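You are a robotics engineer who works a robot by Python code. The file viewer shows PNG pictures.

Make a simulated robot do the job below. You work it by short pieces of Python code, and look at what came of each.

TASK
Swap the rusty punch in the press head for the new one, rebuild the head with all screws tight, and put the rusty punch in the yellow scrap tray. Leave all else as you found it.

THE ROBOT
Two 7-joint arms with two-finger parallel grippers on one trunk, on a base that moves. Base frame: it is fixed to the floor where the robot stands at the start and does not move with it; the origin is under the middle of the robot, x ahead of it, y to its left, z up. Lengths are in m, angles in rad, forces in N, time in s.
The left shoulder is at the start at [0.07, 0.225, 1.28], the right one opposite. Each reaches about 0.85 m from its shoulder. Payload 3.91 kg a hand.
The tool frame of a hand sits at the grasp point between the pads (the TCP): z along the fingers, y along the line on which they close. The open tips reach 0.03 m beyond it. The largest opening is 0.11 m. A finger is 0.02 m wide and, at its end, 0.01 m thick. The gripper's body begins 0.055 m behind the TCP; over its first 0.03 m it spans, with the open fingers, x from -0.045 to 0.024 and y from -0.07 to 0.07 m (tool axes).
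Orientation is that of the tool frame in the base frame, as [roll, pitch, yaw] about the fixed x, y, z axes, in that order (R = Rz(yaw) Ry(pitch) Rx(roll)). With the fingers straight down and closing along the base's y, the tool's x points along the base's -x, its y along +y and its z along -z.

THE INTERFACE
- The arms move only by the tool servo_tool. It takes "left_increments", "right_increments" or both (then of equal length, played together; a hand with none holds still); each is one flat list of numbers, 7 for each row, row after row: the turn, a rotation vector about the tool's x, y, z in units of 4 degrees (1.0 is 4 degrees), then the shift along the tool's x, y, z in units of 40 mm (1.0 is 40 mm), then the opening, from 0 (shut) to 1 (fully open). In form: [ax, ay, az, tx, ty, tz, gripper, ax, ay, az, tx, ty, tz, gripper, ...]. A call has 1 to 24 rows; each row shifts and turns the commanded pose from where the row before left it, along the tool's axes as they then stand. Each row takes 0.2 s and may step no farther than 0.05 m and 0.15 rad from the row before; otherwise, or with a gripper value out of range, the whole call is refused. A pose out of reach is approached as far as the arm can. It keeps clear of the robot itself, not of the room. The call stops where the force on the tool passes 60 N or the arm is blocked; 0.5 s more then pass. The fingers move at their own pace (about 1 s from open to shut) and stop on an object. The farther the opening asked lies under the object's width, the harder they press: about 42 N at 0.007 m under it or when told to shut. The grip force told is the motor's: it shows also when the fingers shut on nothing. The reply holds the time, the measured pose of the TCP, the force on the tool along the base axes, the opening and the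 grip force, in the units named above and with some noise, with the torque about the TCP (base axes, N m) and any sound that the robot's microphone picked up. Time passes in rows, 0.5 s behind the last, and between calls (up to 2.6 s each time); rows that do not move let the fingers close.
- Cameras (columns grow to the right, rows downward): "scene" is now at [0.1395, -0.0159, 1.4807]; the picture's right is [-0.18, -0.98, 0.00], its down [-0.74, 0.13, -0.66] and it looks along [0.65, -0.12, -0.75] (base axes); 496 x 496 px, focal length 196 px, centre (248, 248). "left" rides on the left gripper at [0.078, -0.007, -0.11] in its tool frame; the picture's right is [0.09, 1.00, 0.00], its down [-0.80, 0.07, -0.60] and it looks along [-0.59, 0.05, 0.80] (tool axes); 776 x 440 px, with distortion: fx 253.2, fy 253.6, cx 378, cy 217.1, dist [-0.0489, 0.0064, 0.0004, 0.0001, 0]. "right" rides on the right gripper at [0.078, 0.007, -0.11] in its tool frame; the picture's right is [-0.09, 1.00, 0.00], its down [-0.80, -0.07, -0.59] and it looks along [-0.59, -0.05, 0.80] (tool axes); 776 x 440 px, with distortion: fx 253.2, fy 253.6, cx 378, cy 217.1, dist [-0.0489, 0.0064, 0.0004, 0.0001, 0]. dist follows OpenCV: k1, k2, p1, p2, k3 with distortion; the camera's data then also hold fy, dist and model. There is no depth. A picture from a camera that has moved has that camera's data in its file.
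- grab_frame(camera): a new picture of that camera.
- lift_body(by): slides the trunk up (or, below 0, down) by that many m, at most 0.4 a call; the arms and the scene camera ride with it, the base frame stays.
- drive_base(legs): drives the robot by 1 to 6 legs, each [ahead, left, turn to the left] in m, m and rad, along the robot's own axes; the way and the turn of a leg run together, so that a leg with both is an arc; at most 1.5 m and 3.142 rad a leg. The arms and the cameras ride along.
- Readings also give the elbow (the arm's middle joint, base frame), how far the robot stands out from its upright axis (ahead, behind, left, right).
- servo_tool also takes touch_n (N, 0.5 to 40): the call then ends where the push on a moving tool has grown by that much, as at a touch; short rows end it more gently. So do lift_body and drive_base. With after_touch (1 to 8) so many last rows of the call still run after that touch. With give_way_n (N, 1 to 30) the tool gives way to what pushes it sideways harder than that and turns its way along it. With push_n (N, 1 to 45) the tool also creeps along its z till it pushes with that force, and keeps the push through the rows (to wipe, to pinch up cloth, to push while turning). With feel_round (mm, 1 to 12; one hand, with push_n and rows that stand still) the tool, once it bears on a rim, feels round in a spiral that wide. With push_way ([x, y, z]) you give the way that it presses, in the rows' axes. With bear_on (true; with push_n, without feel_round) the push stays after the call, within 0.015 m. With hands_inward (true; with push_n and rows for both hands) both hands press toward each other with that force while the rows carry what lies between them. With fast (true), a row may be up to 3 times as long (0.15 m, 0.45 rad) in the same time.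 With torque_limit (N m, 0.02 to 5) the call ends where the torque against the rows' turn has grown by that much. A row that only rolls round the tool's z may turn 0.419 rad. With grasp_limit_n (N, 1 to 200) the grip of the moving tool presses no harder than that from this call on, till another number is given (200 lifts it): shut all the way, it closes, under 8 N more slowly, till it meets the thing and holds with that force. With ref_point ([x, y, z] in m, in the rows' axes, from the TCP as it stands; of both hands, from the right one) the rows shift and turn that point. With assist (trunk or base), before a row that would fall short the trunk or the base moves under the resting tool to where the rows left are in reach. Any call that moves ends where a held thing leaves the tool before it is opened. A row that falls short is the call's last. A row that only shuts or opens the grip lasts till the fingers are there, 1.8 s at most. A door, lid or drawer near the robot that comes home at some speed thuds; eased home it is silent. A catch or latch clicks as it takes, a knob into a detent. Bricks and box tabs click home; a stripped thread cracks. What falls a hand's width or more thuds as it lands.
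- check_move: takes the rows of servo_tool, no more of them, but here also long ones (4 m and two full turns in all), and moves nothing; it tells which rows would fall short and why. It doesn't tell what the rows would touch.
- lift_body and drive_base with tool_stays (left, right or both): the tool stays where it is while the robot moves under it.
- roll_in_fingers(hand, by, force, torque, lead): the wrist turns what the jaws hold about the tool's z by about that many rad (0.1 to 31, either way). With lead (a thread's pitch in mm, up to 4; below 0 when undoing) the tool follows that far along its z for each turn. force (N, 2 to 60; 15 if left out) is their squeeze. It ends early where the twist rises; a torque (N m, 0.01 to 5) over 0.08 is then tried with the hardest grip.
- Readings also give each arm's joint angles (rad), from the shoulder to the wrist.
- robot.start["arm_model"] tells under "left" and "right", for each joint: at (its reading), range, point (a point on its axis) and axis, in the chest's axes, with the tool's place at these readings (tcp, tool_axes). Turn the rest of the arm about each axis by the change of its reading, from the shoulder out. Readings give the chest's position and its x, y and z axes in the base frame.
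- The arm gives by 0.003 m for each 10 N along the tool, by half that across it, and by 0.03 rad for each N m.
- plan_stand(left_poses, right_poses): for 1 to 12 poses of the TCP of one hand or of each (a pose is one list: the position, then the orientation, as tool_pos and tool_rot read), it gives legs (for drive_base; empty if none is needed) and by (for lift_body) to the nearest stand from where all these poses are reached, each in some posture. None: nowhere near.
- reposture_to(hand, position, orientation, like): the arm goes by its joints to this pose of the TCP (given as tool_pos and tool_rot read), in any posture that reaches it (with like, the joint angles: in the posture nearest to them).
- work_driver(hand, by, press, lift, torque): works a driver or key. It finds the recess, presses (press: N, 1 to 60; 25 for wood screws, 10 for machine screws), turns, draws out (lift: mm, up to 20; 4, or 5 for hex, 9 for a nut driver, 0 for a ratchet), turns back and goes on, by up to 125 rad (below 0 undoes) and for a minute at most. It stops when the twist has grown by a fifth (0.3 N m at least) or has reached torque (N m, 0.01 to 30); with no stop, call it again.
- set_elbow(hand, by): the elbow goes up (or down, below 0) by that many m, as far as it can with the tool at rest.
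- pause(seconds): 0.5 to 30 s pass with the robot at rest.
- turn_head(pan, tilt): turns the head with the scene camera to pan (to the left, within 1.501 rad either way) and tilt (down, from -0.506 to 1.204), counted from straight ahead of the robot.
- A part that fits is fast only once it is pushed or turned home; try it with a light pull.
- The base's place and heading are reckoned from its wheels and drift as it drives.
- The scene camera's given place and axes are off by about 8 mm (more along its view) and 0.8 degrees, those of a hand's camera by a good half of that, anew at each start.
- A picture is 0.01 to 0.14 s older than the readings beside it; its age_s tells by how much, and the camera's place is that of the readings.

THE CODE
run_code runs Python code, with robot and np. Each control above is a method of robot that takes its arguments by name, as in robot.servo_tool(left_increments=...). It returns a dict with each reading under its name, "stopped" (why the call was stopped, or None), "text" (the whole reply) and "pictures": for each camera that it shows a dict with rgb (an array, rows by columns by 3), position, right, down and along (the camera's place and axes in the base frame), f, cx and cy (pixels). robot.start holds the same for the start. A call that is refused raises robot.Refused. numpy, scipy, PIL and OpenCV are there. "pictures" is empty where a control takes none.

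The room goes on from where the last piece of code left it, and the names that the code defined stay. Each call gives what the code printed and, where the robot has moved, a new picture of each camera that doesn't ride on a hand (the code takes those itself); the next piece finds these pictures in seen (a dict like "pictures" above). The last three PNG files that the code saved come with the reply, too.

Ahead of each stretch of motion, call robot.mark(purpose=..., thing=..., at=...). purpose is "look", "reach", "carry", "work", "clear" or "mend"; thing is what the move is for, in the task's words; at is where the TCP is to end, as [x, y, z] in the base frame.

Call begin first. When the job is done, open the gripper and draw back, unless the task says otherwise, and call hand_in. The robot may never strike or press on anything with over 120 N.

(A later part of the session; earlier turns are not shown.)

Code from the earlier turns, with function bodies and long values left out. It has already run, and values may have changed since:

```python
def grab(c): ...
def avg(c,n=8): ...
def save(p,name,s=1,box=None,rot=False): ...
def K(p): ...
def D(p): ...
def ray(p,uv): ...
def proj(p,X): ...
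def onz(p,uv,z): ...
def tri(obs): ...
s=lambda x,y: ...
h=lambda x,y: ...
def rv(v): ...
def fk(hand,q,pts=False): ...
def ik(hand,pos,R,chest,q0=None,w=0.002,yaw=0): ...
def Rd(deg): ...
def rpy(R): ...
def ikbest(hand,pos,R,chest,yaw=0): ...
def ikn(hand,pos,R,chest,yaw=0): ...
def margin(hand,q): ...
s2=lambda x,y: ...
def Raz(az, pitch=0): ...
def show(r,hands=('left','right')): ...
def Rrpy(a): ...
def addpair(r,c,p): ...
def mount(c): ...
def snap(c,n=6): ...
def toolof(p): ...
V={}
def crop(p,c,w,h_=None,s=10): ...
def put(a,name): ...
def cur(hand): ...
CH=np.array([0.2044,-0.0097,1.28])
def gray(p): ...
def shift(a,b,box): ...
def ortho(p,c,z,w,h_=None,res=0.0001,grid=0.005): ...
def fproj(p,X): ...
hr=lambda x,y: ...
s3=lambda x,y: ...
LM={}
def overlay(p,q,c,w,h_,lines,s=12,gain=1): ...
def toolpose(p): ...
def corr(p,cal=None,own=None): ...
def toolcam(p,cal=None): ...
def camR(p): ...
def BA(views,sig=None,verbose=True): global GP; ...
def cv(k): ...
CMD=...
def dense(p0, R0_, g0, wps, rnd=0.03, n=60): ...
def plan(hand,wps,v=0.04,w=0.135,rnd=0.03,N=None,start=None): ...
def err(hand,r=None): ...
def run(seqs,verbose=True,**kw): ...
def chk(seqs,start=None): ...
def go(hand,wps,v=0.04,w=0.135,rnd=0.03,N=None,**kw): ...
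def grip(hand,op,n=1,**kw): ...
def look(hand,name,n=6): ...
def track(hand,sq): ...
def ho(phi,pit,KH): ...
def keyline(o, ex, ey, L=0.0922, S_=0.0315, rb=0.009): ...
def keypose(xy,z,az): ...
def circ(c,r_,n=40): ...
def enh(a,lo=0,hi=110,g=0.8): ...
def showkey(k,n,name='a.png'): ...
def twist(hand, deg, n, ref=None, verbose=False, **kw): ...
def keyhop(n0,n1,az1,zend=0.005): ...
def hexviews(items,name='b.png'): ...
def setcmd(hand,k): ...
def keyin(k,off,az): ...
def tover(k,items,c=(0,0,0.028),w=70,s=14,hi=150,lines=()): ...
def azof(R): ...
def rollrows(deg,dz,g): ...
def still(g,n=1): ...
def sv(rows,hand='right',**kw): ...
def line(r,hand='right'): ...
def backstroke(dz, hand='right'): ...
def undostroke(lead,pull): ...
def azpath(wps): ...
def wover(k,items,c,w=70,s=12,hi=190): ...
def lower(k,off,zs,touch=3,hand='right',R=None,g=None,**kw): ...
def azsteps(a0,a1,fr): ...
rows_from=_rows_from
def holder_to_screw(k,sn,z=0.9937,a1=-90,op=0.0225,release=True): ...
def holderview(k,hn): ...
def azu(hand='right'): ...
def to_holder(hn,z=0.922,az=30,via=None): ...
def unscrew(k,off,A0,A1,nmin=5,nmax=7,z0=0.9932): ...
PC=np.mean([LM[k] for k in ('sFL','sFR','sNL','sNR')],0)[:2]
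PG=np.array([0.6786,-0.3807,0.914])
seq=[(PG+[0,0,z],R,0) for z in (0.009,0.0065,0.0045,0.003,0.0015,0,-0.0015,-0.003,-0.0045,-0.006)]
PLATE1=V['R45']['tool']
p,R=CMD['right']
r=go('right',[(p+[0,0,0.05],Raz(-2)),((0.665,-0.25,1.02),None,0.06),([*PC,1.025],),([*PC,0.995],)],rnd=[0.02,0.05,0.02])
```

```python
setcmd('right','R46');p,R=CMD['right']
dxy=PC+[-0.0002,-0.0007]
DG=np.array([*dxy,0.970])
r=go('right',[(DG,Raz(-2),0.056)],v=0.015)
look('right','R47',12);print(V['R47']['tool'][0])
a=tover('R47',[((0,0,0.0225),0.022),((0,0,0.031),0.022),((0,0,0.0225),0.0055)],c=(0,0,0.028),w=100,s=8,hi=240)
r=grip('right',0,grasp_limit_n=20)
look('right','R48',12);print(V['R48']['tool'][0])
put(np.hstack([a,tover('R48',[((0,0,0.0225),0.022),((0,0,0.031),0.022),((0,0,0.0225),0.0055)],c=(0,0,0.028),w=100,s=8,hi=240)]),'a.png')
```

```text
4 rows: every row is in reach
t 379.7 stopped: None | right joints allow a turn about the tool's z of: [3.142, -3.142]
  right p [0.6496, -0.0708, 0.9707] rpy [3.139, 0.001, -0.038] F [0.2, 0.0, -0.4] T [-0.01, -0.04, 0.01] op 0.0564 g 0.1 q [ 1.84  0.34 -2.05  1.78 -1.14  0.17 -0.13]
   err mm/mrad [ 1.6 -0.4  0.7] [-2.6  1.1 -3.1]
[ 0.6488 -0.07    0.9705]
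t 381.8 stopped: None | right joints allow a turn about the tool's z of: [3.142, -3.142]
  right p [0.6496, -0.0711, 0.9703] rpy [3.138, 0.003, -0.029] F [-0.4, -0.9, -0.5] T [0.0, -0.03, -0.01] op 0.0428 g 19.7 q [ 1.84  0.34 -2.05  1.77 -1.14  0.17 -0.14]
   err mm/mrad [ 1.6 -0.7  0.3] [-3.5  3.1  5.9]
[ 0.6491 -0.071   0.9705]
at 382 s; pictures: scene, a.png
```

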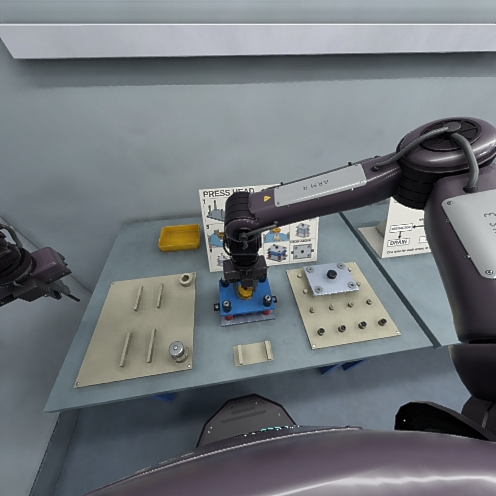

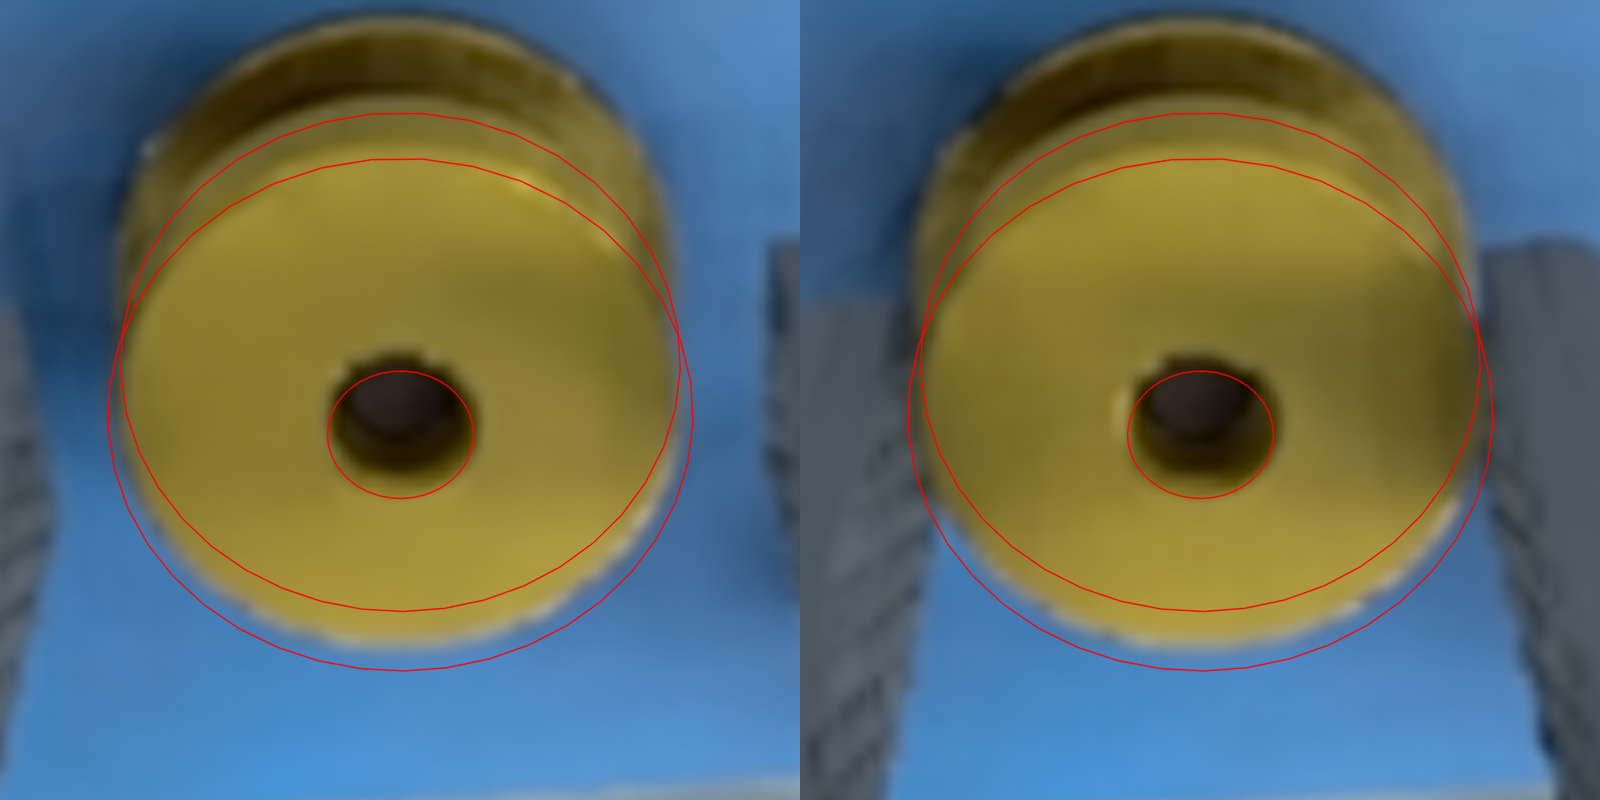

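```python
DISC0=V['R48']['tool']
DP=np.array([0.535,-0.187,0.888])
robot.mark(purpose='carry',thing='brass disc',at=DP.tolist())
p,R=CMD['right']
r=run({'right':[(p+[0,0,z],R,0) for z in (0.003,0.007,0.012,0.017)]},touch_n=8)
look('right','R49',8)
a=tover('R49',[((0,0,0.026),0.0215)],c=(0,0,0.035),w=110,s=8,hi=240);put(a,'a.png')
if not r['stopped'] and r['right_opening']>0.04:
    r=go('right',[(p+[0,0,0.045],R),((0.56,-0.175,1.01),),(DP+[0,0,0.06],),(DP+[0,0,0.012],)],v=0.035,rnd=[0.02,0.04,0.02])
    r=run({'right':[(DP+[0,0,z],R,0) for z in (0.008,0.005,0.003,0.0015,0,-0.0015,-0.003,-0.0045,-0.006,-0.0075)]},touch_n=3)
    look('right','R50',8);print(V['R50']['tool'][0]);save(V['R50'],'r.png',2,rot=True)
    V['S50']=snap('scene',10);save(V['S50'],'s.png',10,(205,255,295,335))
```

```text
t 382.9 stopped: None | right joints allow a turn about the tool's z of: [3.142, -3.142]
  right p [0.6476, -0.0705, 0.9875] rpy [3.138, 0.003, -0.029] F [0.6, 0.1, -0.1] T [-0.03, 0.02, 0.01] op 0.0428 g 19.8 q [ 1.87  0.36 -2.03  1.79 -1.17  0.2  -0.13]
   err mm/mrad [-0.4 -0.1  0.5] [-3.5  3.1  5.9]
10 rows: every row is in reach
t 385.9 stopped: None | right joints allow a turn about the tool's z of: [3.316, -2.793]
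  right p [0.5352, -0.1861, 0.901] rpy [3.138, 0.003, -0.029] F [0.9, -0.7, 0.5] T [0.0, 0.0, 0.02] op 0.0428 g 19.6 q [ 1.72  0.79 -2.2   2.19 -1.08 -0.21 -0.23]
   err mm/mrad [0.2 0.9 1. ] [-3.5  3.1  5.9]
t 388.5 stopped: stopped in row 10 (right hand): the force on the tool changed by as much as was asked; the commanded pose now lies on the row's line, as far along as the tool got | right joints allow a turn about the tool's z of: [3.316, -2.793] / stopped in row 10 (right hand): the force on the tool changed by as much as was asked; the commanded pose now lies on the row's line, as far along as the tool got
  right p [0.5334, -0.188, 0.884] rpy [3.138, 0.003, -0.029] F [-0.4, 1.0, 0.3] T [-0.01, -0.02, -0.02] op 0.0428 g 19.4 q [ 1.67  0.78 -2.21  2.16 -1.04 -0.24 -0.25]
   err mm/mrad [-1.6 -1.   3.5] [-3.5  3.1  5.9]
[ 0.5341 -0.1881  0.8841]
at 388 s; pictures: scene, a.png, r.png, s.png
```

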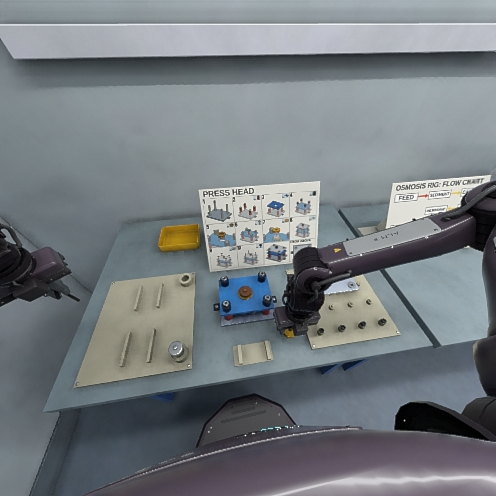

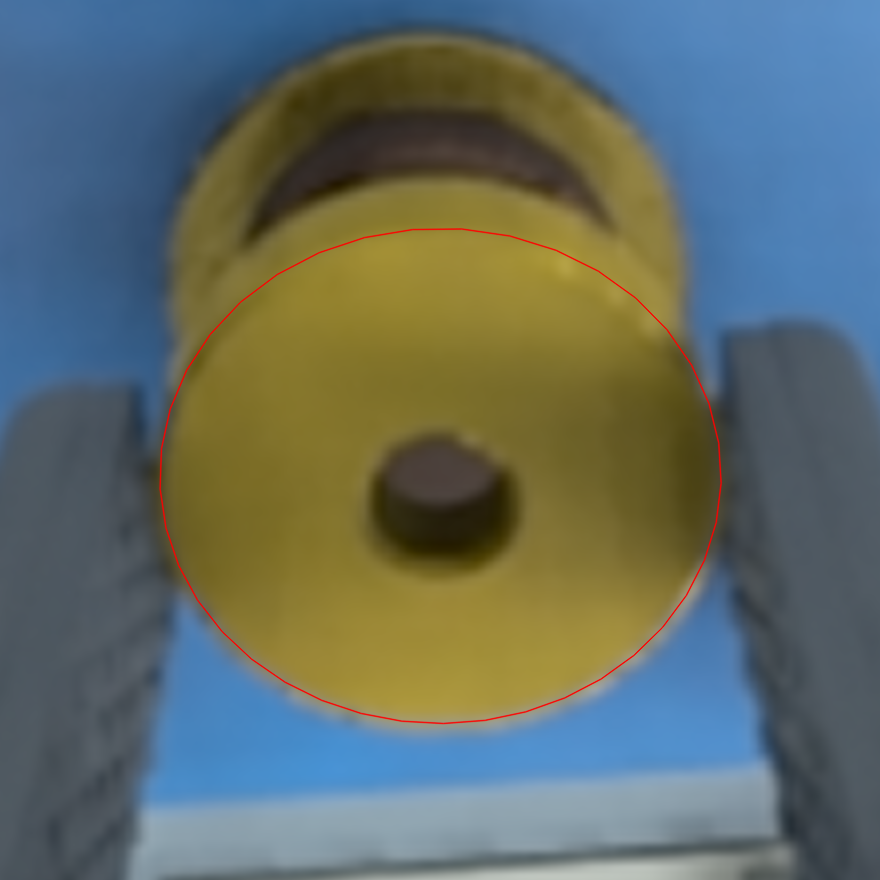

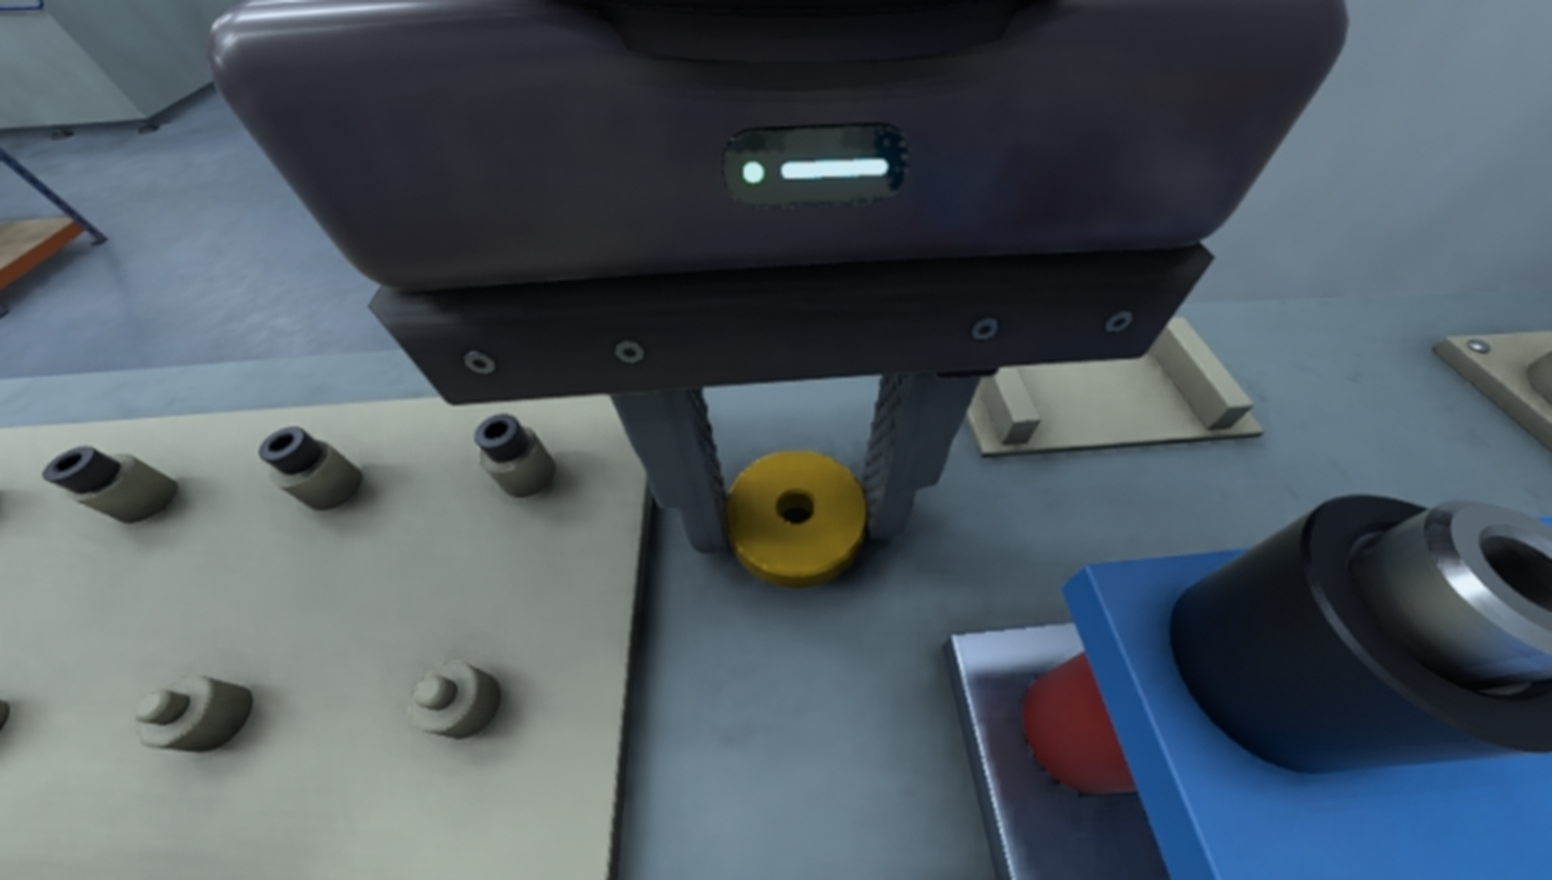

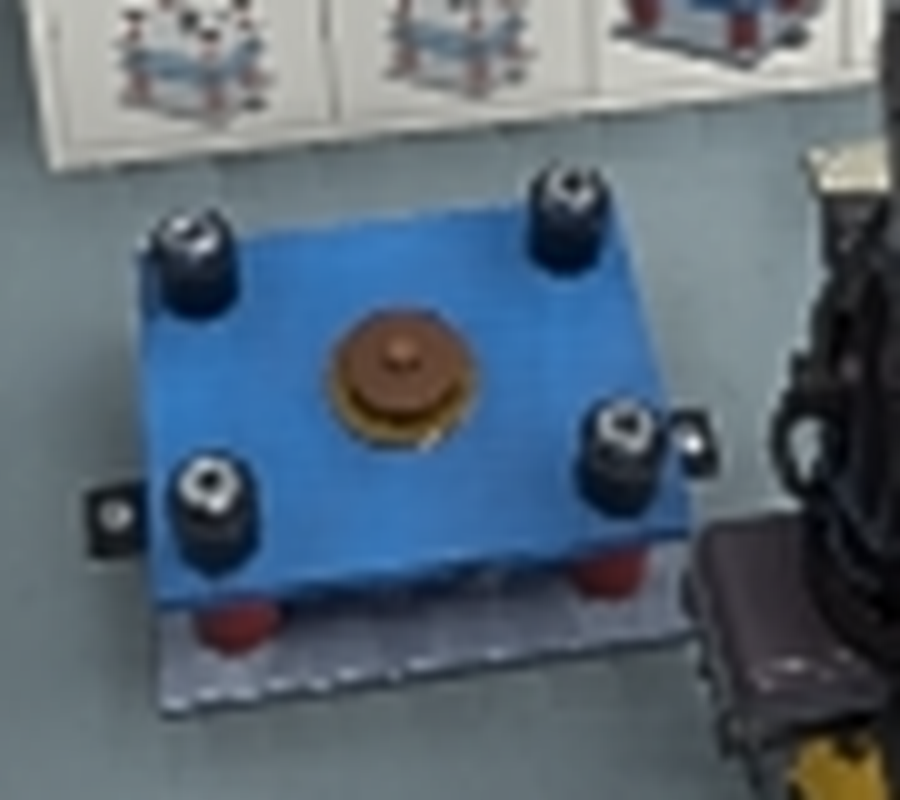

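```python
DISC1=V['R50']['tool']
for az,pit in ((20,0),(40,6),(40,10),(40,15)):
    print(az,pit,[ (round(margin('right',q),2) if e+er<2e-3 else -round(e+er,3)) for q,e,er in [ikn('right',P_,Raz(az,pit),CH) for P_ in ((0.7657,0.1252,1.04),(0.7657,0.1252,0.98),(0.7657,0.1252,0.94),(0.526,0.1345,0.94),(0.526,0.1345,1.04))]])
    poses=[((0.6,-0.12,1.03),Raz(az,pit),0.4),((*PC,0.96),Raz(az,pit),0.4),((*PC,1.055),Raz(az,pit),0.4),((0.72,0.05,1.05),Raz(az,pit),0.4),((0.7657,0.1252,1.0),Raz(az,pit),0.4),((0.7657,0.1252,0.938),Raz(az,pit),0.4),((0.7657,0.1252,0.98),Raz(az,pit),0.4),((0.526,0.1345,0.98),Raz(az,0),0.4),((0.526,0.1345,0.938),Raz(az,0),0.4),((0.526,0.1345,1.04),Raz(az,0),0.4)]
    print(robot.check_move(right_increments=rows_from(*cur('right'),poses))['text'])
NP=LM['pin'][:2]
it=[([*NP,0.917],0.018),([*NP,0.907],0.018),([*NP,0.922],0.004),([*NP,0.880],0.02),([*NP,0.880],0.0115),([*NP,0.856],0.02)]
CP=LM['cup'][:2];it2=[([*CP,0.880],0.02),([*CP,0.880],0.0115),([*CP,0.856],0.02)]
put(np.vstack([np.hstack([wover(k,it,[*NP,0.895],w=130,s=5) for k in ('R21','R18')]),np.hstack([wover(k,it2,[*CP,0.87],w=130,s=5) for k in ('R22','R46')])]),'a.png')
```

```text
20 0 [np.float64(-0.08), np.float64(-0.087), np.float64(-0.099), np.float64(0.11), np.float64(0.14)]
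right hand would fall short: row 5, 6, 7, 8 (row 5: the arm would meet the robot's body; short by 0.042 m and 0.0 rad; another posture of the arm reaches the last pose; with assist the robot looks for a place from which the rows are in reach)
40 6 [np.float64(-0.005), np.float64(-0.013), np.float64(-0.026), np.float64(0.16), np.float64(0.18)]
right hand would fall short: row 5, 6, 7 (row 5: the arm can't take that pose from this posture; short by 0.011 m and 0.0 rad; another posture of the arm reaches the last pose; with assist the robot looks for a place from which the rows are in reach)
40 10 [np.float64(0.09), np.float64(0.08), np.float64(0.06), np.float64(0.19), np.float64(0.21)]
every row is in reach
40 15 [np.float64(0.2), np.float64(0.2), np.float64(0.19), np.float64(0.22), np.float64(0.24)]
every row is in reach
at 388 s; pictures: scene, a.png
```

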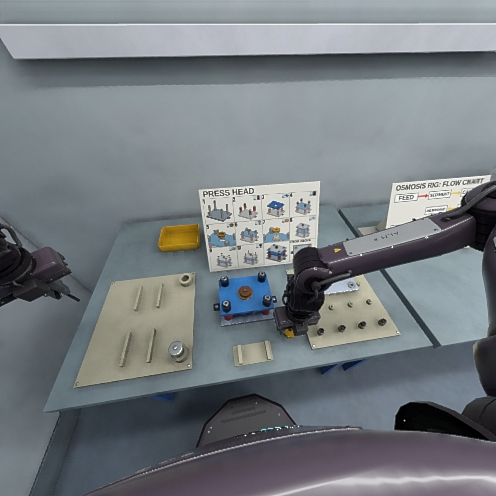

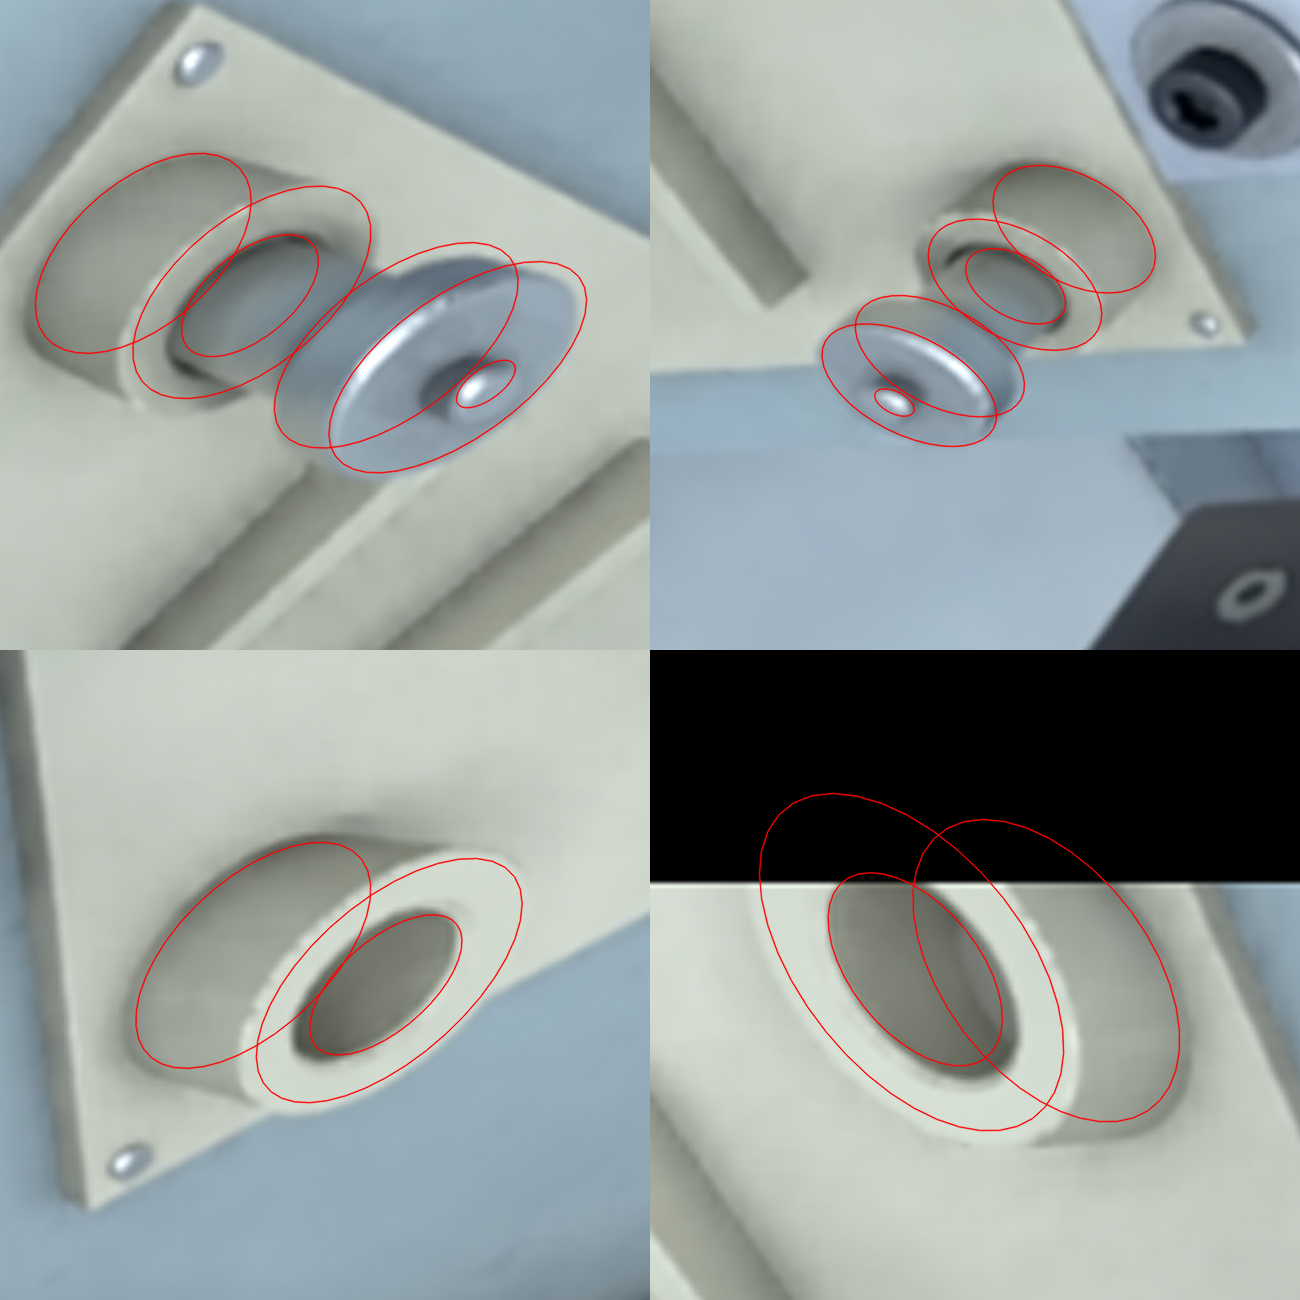

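```python
ims=[ortho(cv(k),c,0.880,0.06,res=0.0001) for k,c in (('L11',CP),('L18',CP),('L1',CP),('R8',NP),('L5',NP),('R21',NP))]
ims=[np.clip(i.astype(float)*1.3,0,255) for i in ims]
put(np.vstack([np.hstack(ims[:3]),np.hstack(ims[3:])]),'a.png')
```

```text
at 388 s; pictures: a.png
```

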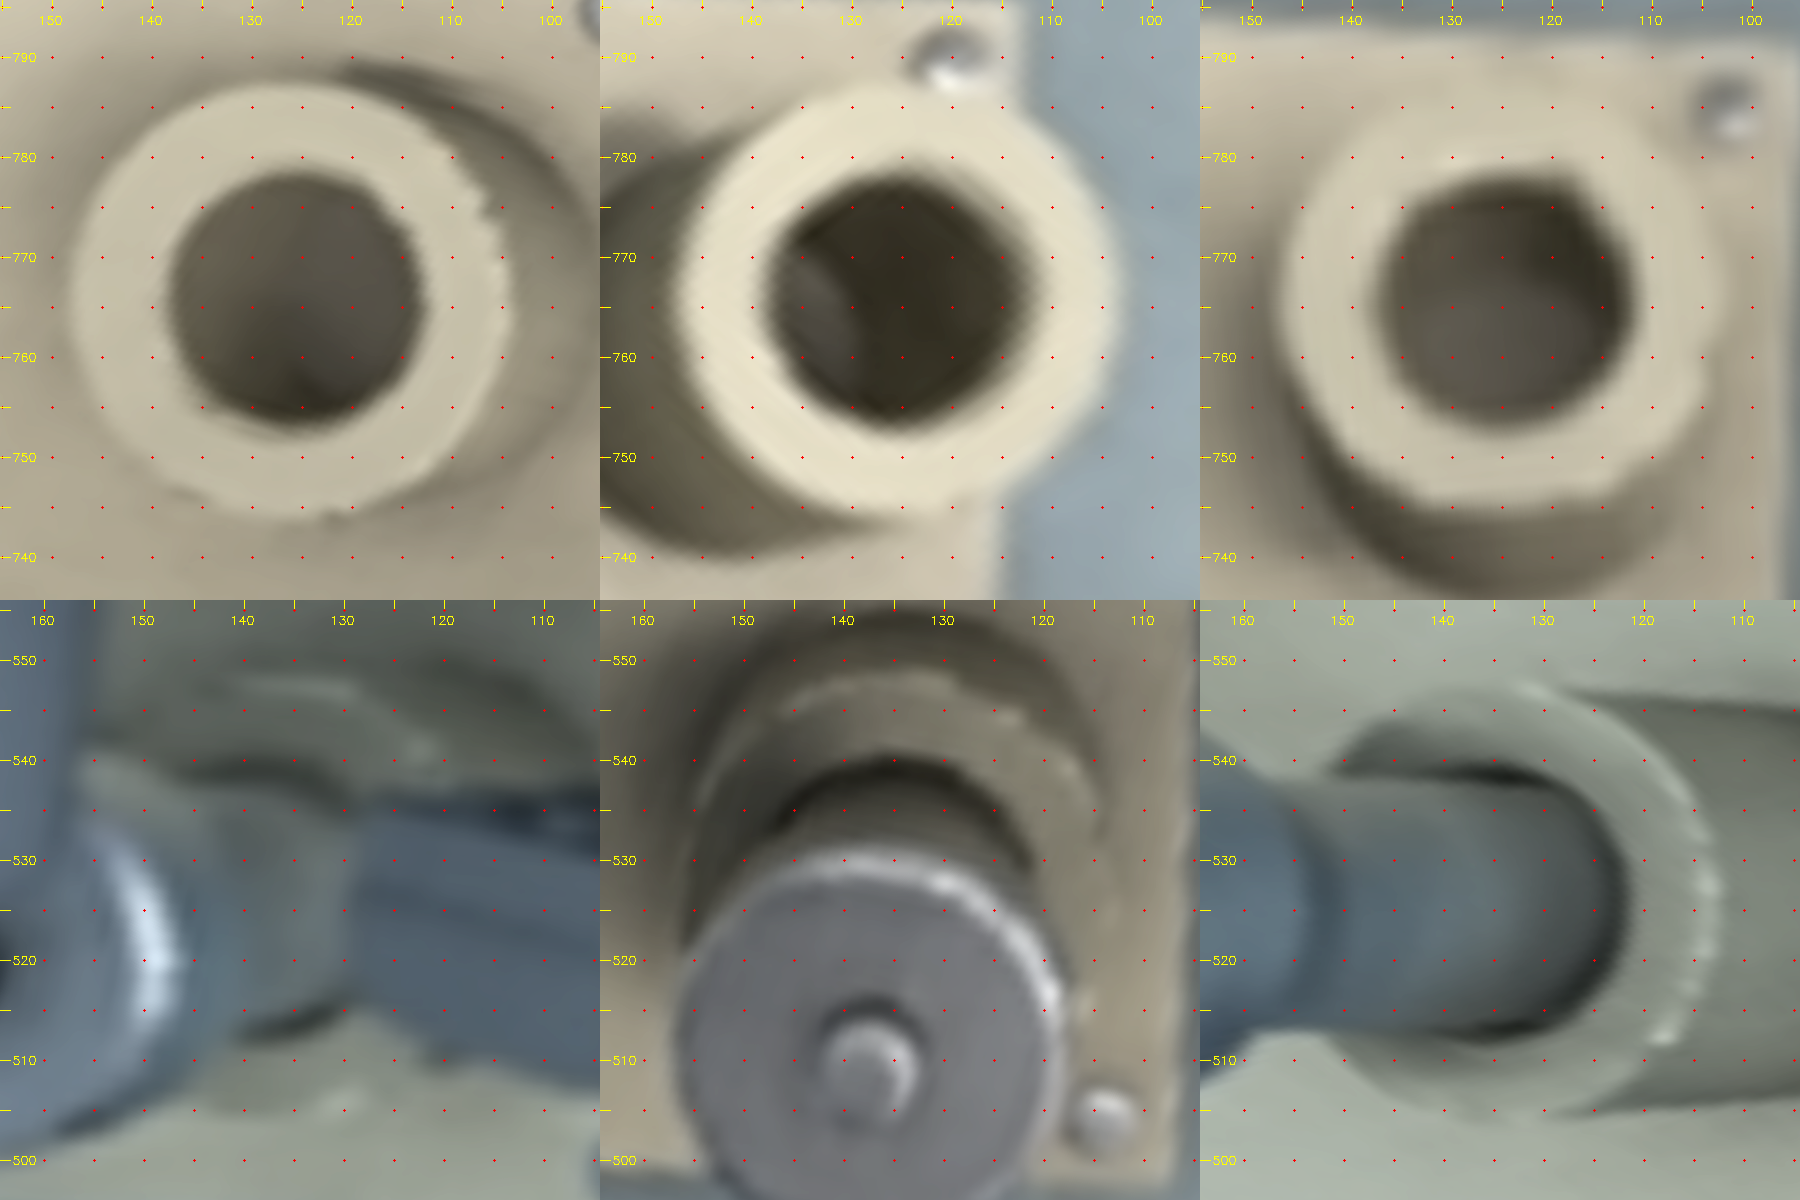

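```python
setcmd('right','R50');p,R=CMD['right']
robot.mark(purpose='clear',thing='brass disc',at=(p+[0,0,0.04]).tolist())
grip('right',0.054,verbose=False)
RP=Raz(40,12);PG0=np.array([*PC,0.9305])-0.03*RP[:,2]
robot.mark(purpose='reach',thing='rusty punch',at=PG0.tolist())
r=go('right',[(p+[0,0,0.06],Raz(-2)),((0.56,-0.16,1.02),Raz(12,4),0.05),(PG0+[0,0,0.065],RP),(PG0+[0,0,0.018],)],rnd=[0.02,0.04,0.02])
look('right','R51',12);print(V['R51']['tool'][0]-CMD['right'][0]);save(V['R51'],'r.png',2,rot=True)
put(wover('R51',[([*PC,0.9365],0.018),([*PC,0.9265],0.018),([*PC,0.9415],0.004),([*PC,0.9265],0.024)],[*PC,0.93],w=100,s=9,hi=200),'a.png')
```

```text
11 rows: every row is in reach
t 392.0 stopped: None | right joints allow a turn about the tool's z of: [4.014, -2.443]
  right p [0.6444, -0.0718, 0.9784] rpy [-3.141, -0.211, 0.694] F [0.7, 0.9, 0.3] T [0.02, 0.04, 0.02] op 0.0501 g 0.0 q [ 1.84  0.52 -2.04  1.97 -1.02 -0.06 -0.84]
   err mm/mrad [1.  1.9 0.6] [ 1.4 -0.8 -4. ]
[0.0006 0.001  0.0005]
at 392 s; pictures: scene, r.png, a.png
```

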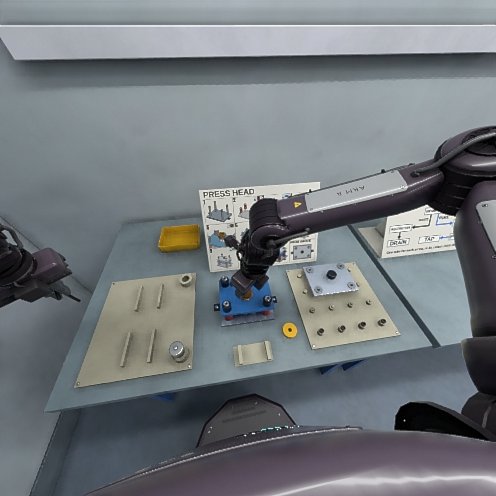

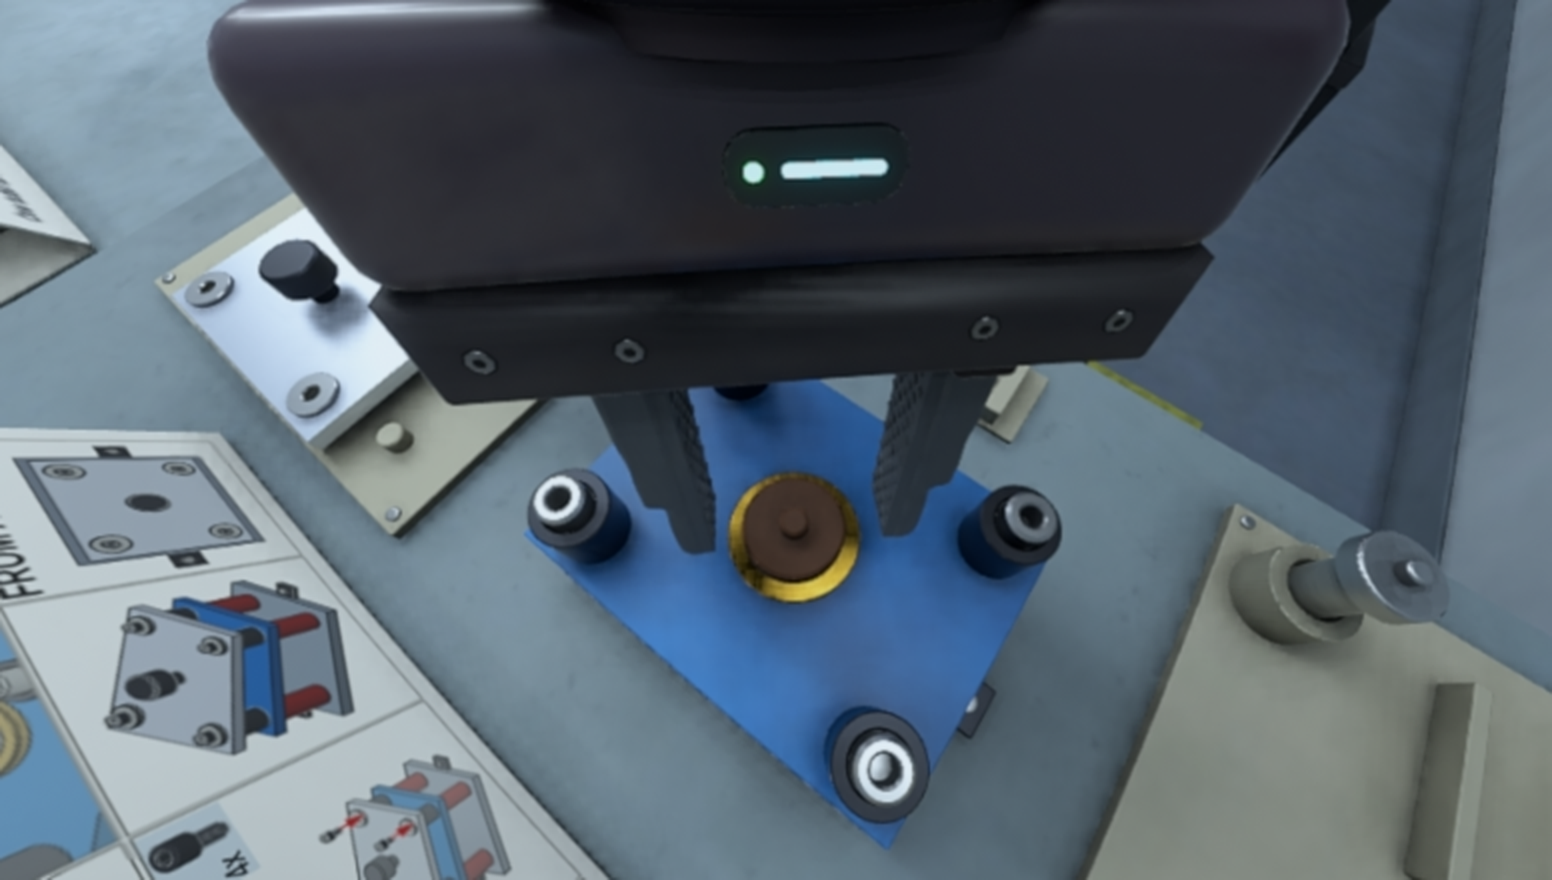

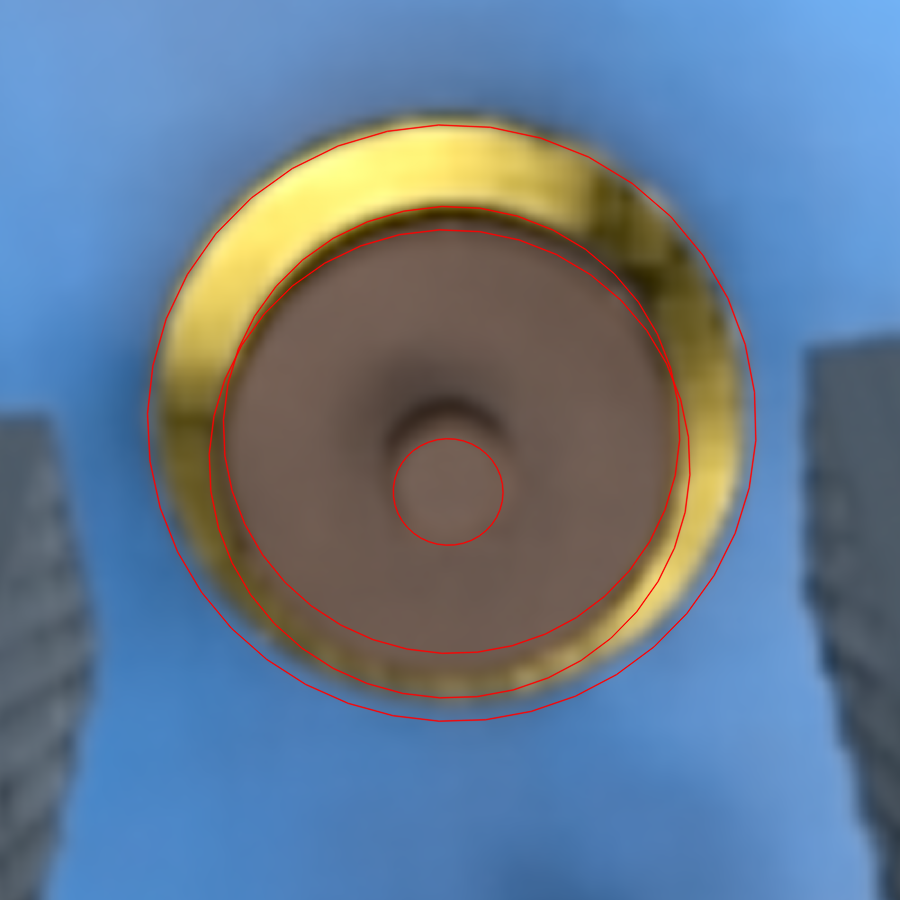

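```python
setcmd('right','R51');p,R=CMD['right']
PG1=PG0+0.0008*np.array([np.cos(0.7),np.sin(0.7),0])+[0,0,-0.0005]
r=run({'right':[(PG1+[0,0,z],RP,0.048/0.11) for z in (0.014,0.009,0.005,0.002,0)]},touch_n=3)
if not r['stopped']:
    r=grip('right',0,grasp_limit_n=30)
look('right','R52',12);print(V['R52']['tool'][0]-PG1)
put(wover('R52',[([*PC,0.9365],0.017),([*PC,0.9265],0.017),([*PC,0.9415],0.004),([*PC,0.9265],0.023)],[*PC,0.93],w=100,s=9,hi=200),'a.png')
```

```text
t 393.4 stopped: None | right joints allow a turn about the tool's z of: [4.014, -2.269]
  right p [0.6438, -0.0717, 0.9588] rpy [-3.141, -0.209, 0.702] F [-0.4, 0.2, -0.1] T [-0.02, 0.01, 0.01] op 0.048 g 0.0 q [ 1.8   0.5  -2.06  1.94 -0.99 -0.09 -0.87]
   err mm/mrad [-0.2  1.5 -0.5] [0.2 0.7 4. ]
t 395.2 stopped: None | right joints allow a turn about the tool's z of: [4.014, -2.269]
  right p [0.6436, -0.0718, 0.9593] rpy [3.141, -0.217, 0.703] F [0.6, 0.5, 1.0] T [0.01, -0.04, -0.01] op 0.0354 g 21.7 q [ 1.8   0.51 -2.06  1.95 -0.99 -0.1  -0.87]
   err mm/mrad [-0.4  1.4 -0. ] [ 4.4 -6.2  4.7]
[-0.0006  0.0008  0.0004]
at 395 s; pictures: scene, a.png
```

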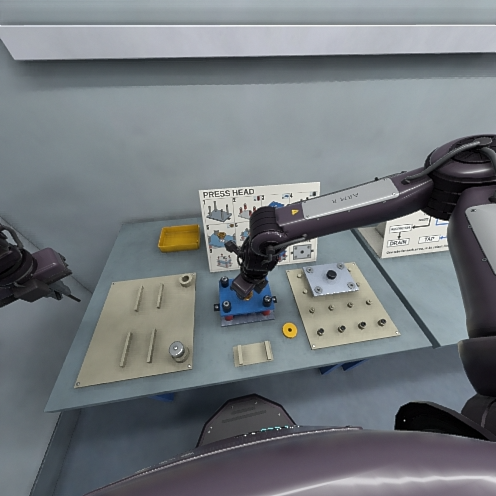

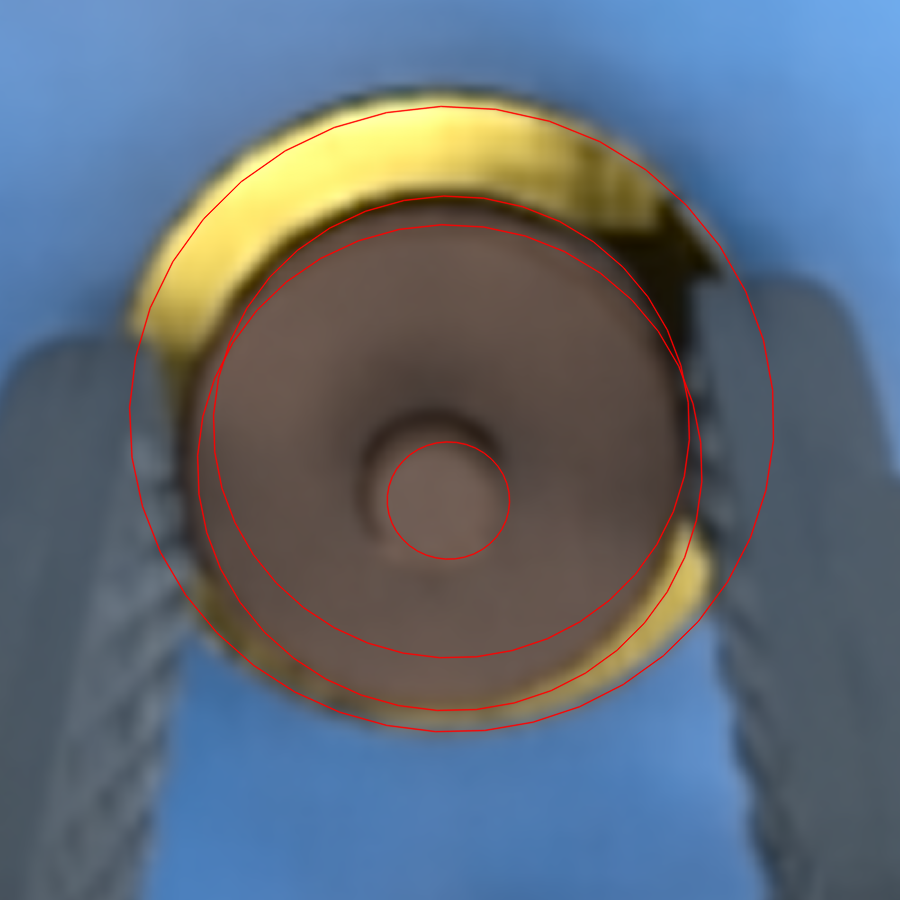

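```python
robot.mark(purpose='carry',thing='rusty punch',at=[0.761,0.121,0.94])
p,R=CMD['right']
r=run({'right':[(p+[0,0,z],R,0) for z in np.arange(0.005,0.071,0.005)]},touch_n=8)
look('right','R53',12);save(V['R53'],'r.png',5,(270,80,490,260),rot=True)
look('left','L53',8);save(V['L53'],'l.png',7,(540,260,700,400),rot=True)
V['S53']=snap('scene',10);save(V['S53'],'s.png',10,(205,245,295,335))
```

```text
t 398.4 stopped: None | right joints allow a turn about the tool's z of: [3.84, -2.443]
  right p [0.6452, -0.0726, 1.0293] rpy [3.141, -0.215, 0.702] F [0.8, -0.3, -1.4] T [-0.01, -0.01, -0.01] op 0.0354 g 22.5 q [ 1.95  0.55 -1.97  2.02 -1.09  0.05 -0.82]
   err mm/mrad [ 1.2  0.6 -0. ] [ 3.1 -4.6  3.7]
at 398 s; pictures: scene, r.png, l.png, s.png
```

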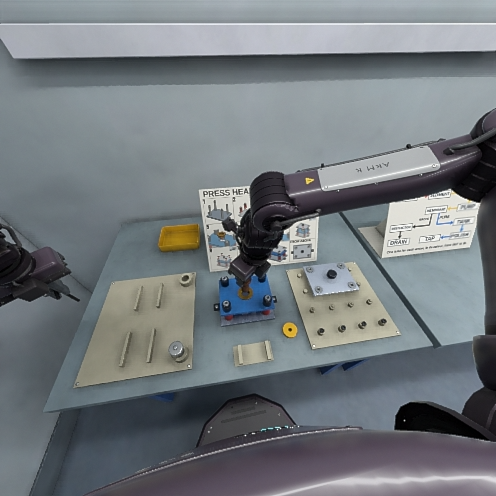

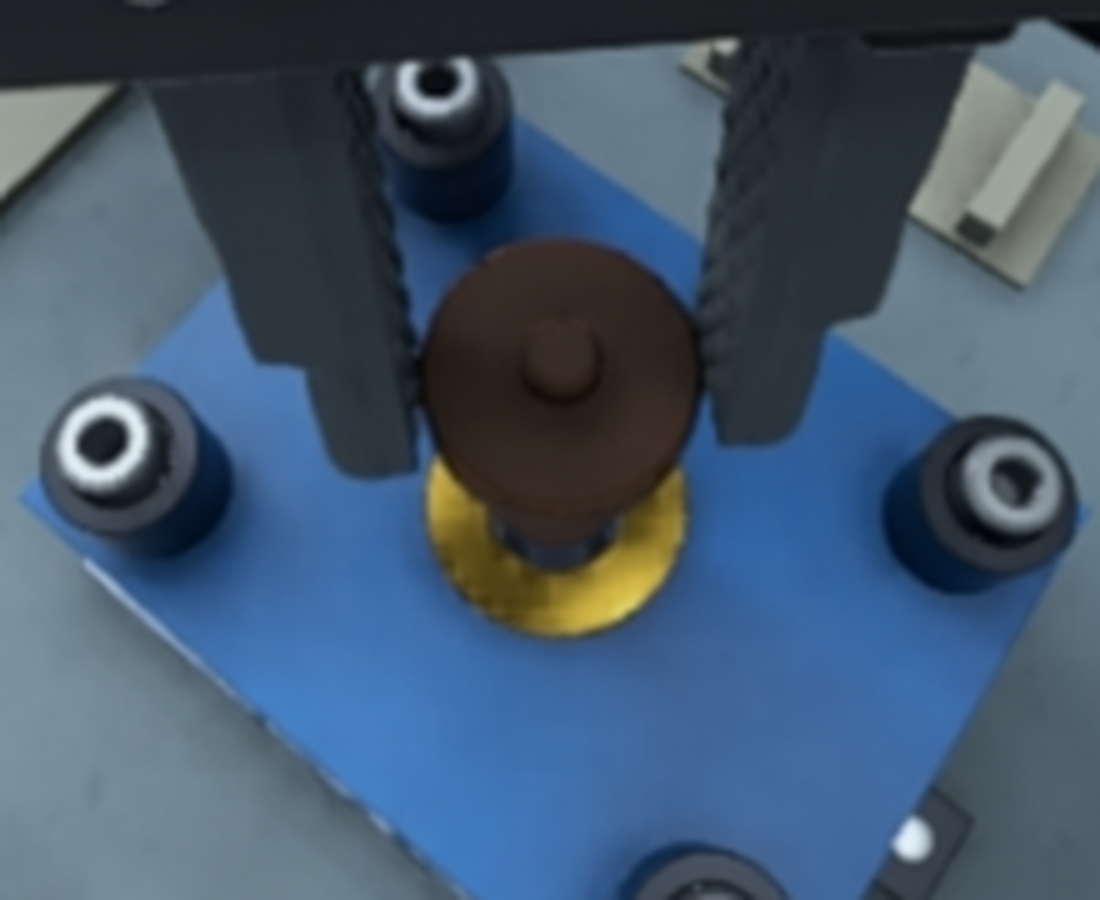

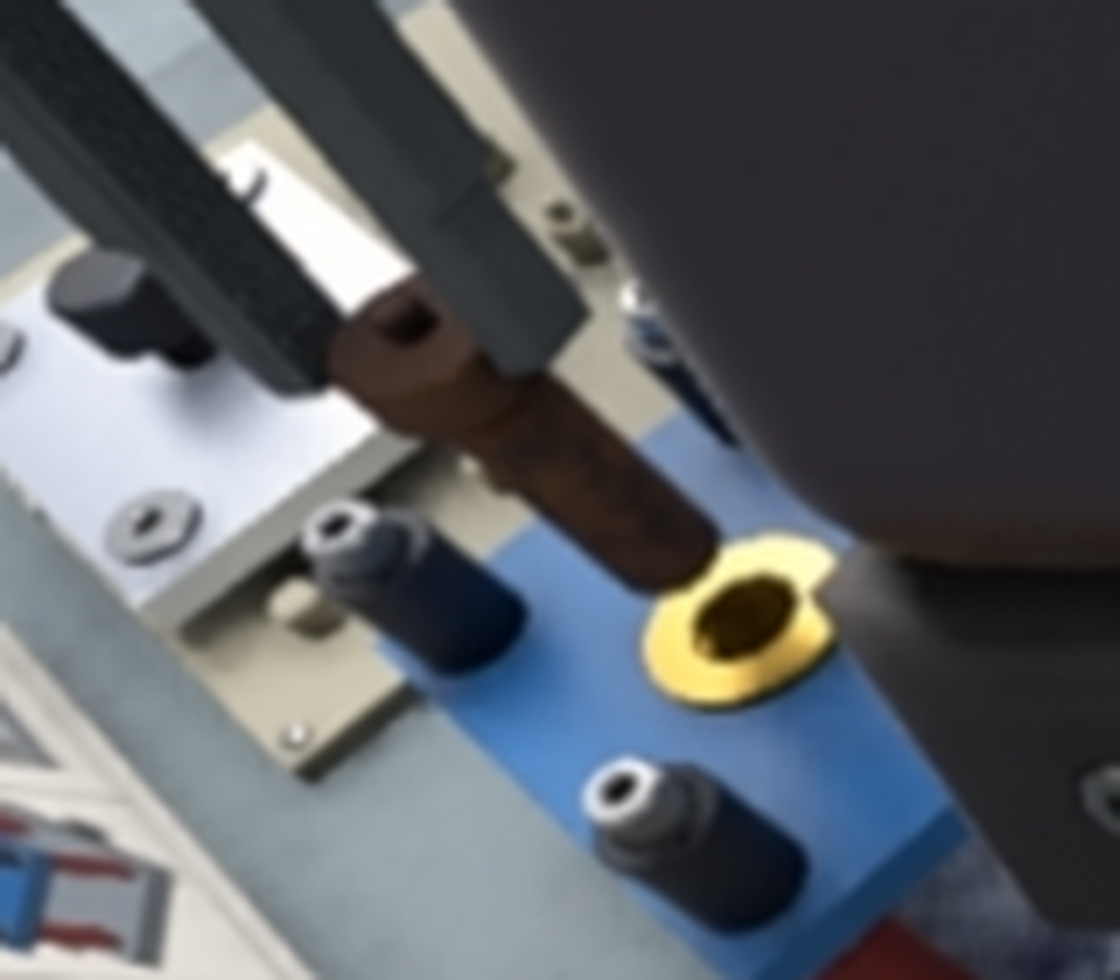

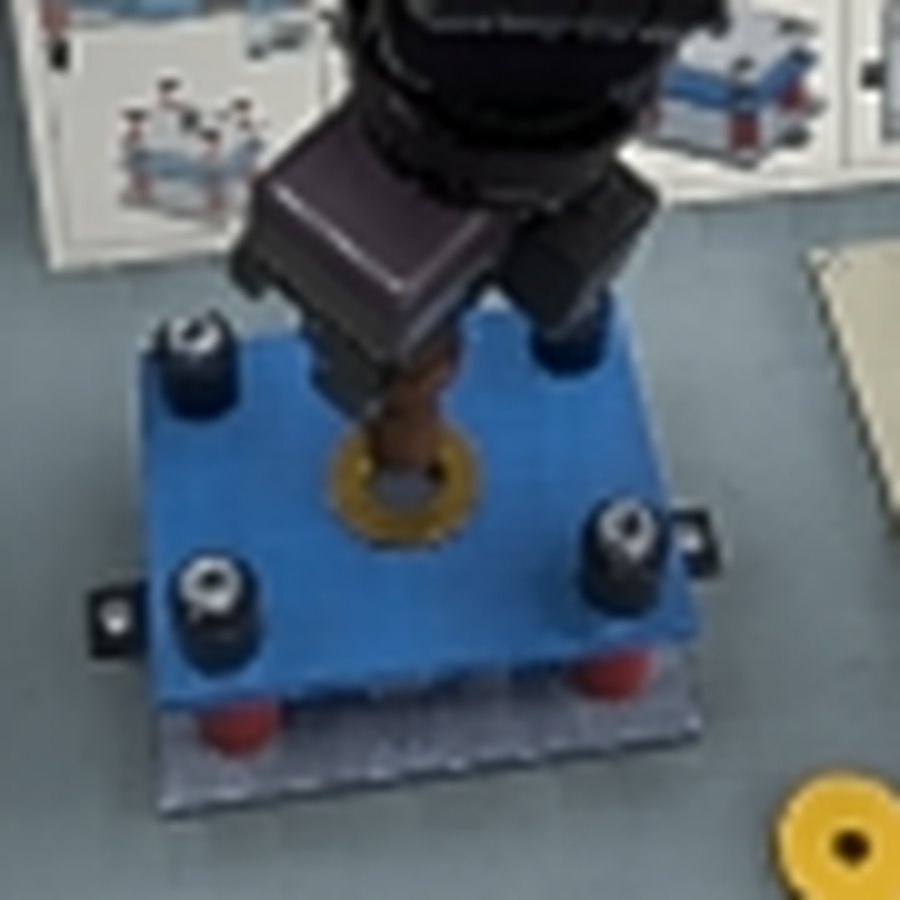

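```python
setcmd('right','R53');p,R=CMD['right']
offp=V['R52']['tool'][0][:2]-(PC+[0.0005,0.0008]);print(offp)
CT=np.array([*(CP+offp),0.971])
r=go('right',[(p+[0.003,0.005,0.032],RP),((0.725,0.06,1.058),),(CT+[0,0,0.035],),(CT,)],v=0.035,rnd=[0.015,0.04,0.015])
look('right','R54',12);print(V['R54']['tool'][0]-CT)
t,R=V['R54']['tool'];ax=t[:2]-offp;zb=t[2]-0.0838
put(wover('R54',[([*CP,0.880],0.0218),([*CP,0.880],0.013),([*ax,zb],0.012),([*ax,zb+0.061],0.0177)],[*CP,0.895],w=100,s=9,hi=200),'a.png')
look('left','L54',12);q=corr(V['L54'])
put(wover('L54',[([*CP,0.880],0.0218),([*CP,0.880],0.013),([*ax,zb],0.012),([*ax,zb+0.061],0.0177)],[*CP,0.91],w=90,s=10,hi=200),'b.png')
```

```text
[-0.0053 -0.0035]
11 rows: every row is in reach
t 401.7 stopped: None | right joints allow a turn about the tool's z of: [4.538, -1.396]
  right p [0.7596, 0.1206, 0.9706] rpy [3.14, -0.209, 0.694] F [0.4, 0.3, -2.2] T [-0.02, -0.01, 0.03] op 0.0354 g 22.4 q [ 1.72 -0.23 -2.05  0.99 -1.02  0.28 -0.95]
   err mm/mrad [-0.9 -1.1 -0.4] [-1.5 -0.7 -4.5]
[-0.0008 -0.0015 -0.0007]
at 402 s; pictures: scene, a.png, b.png
```

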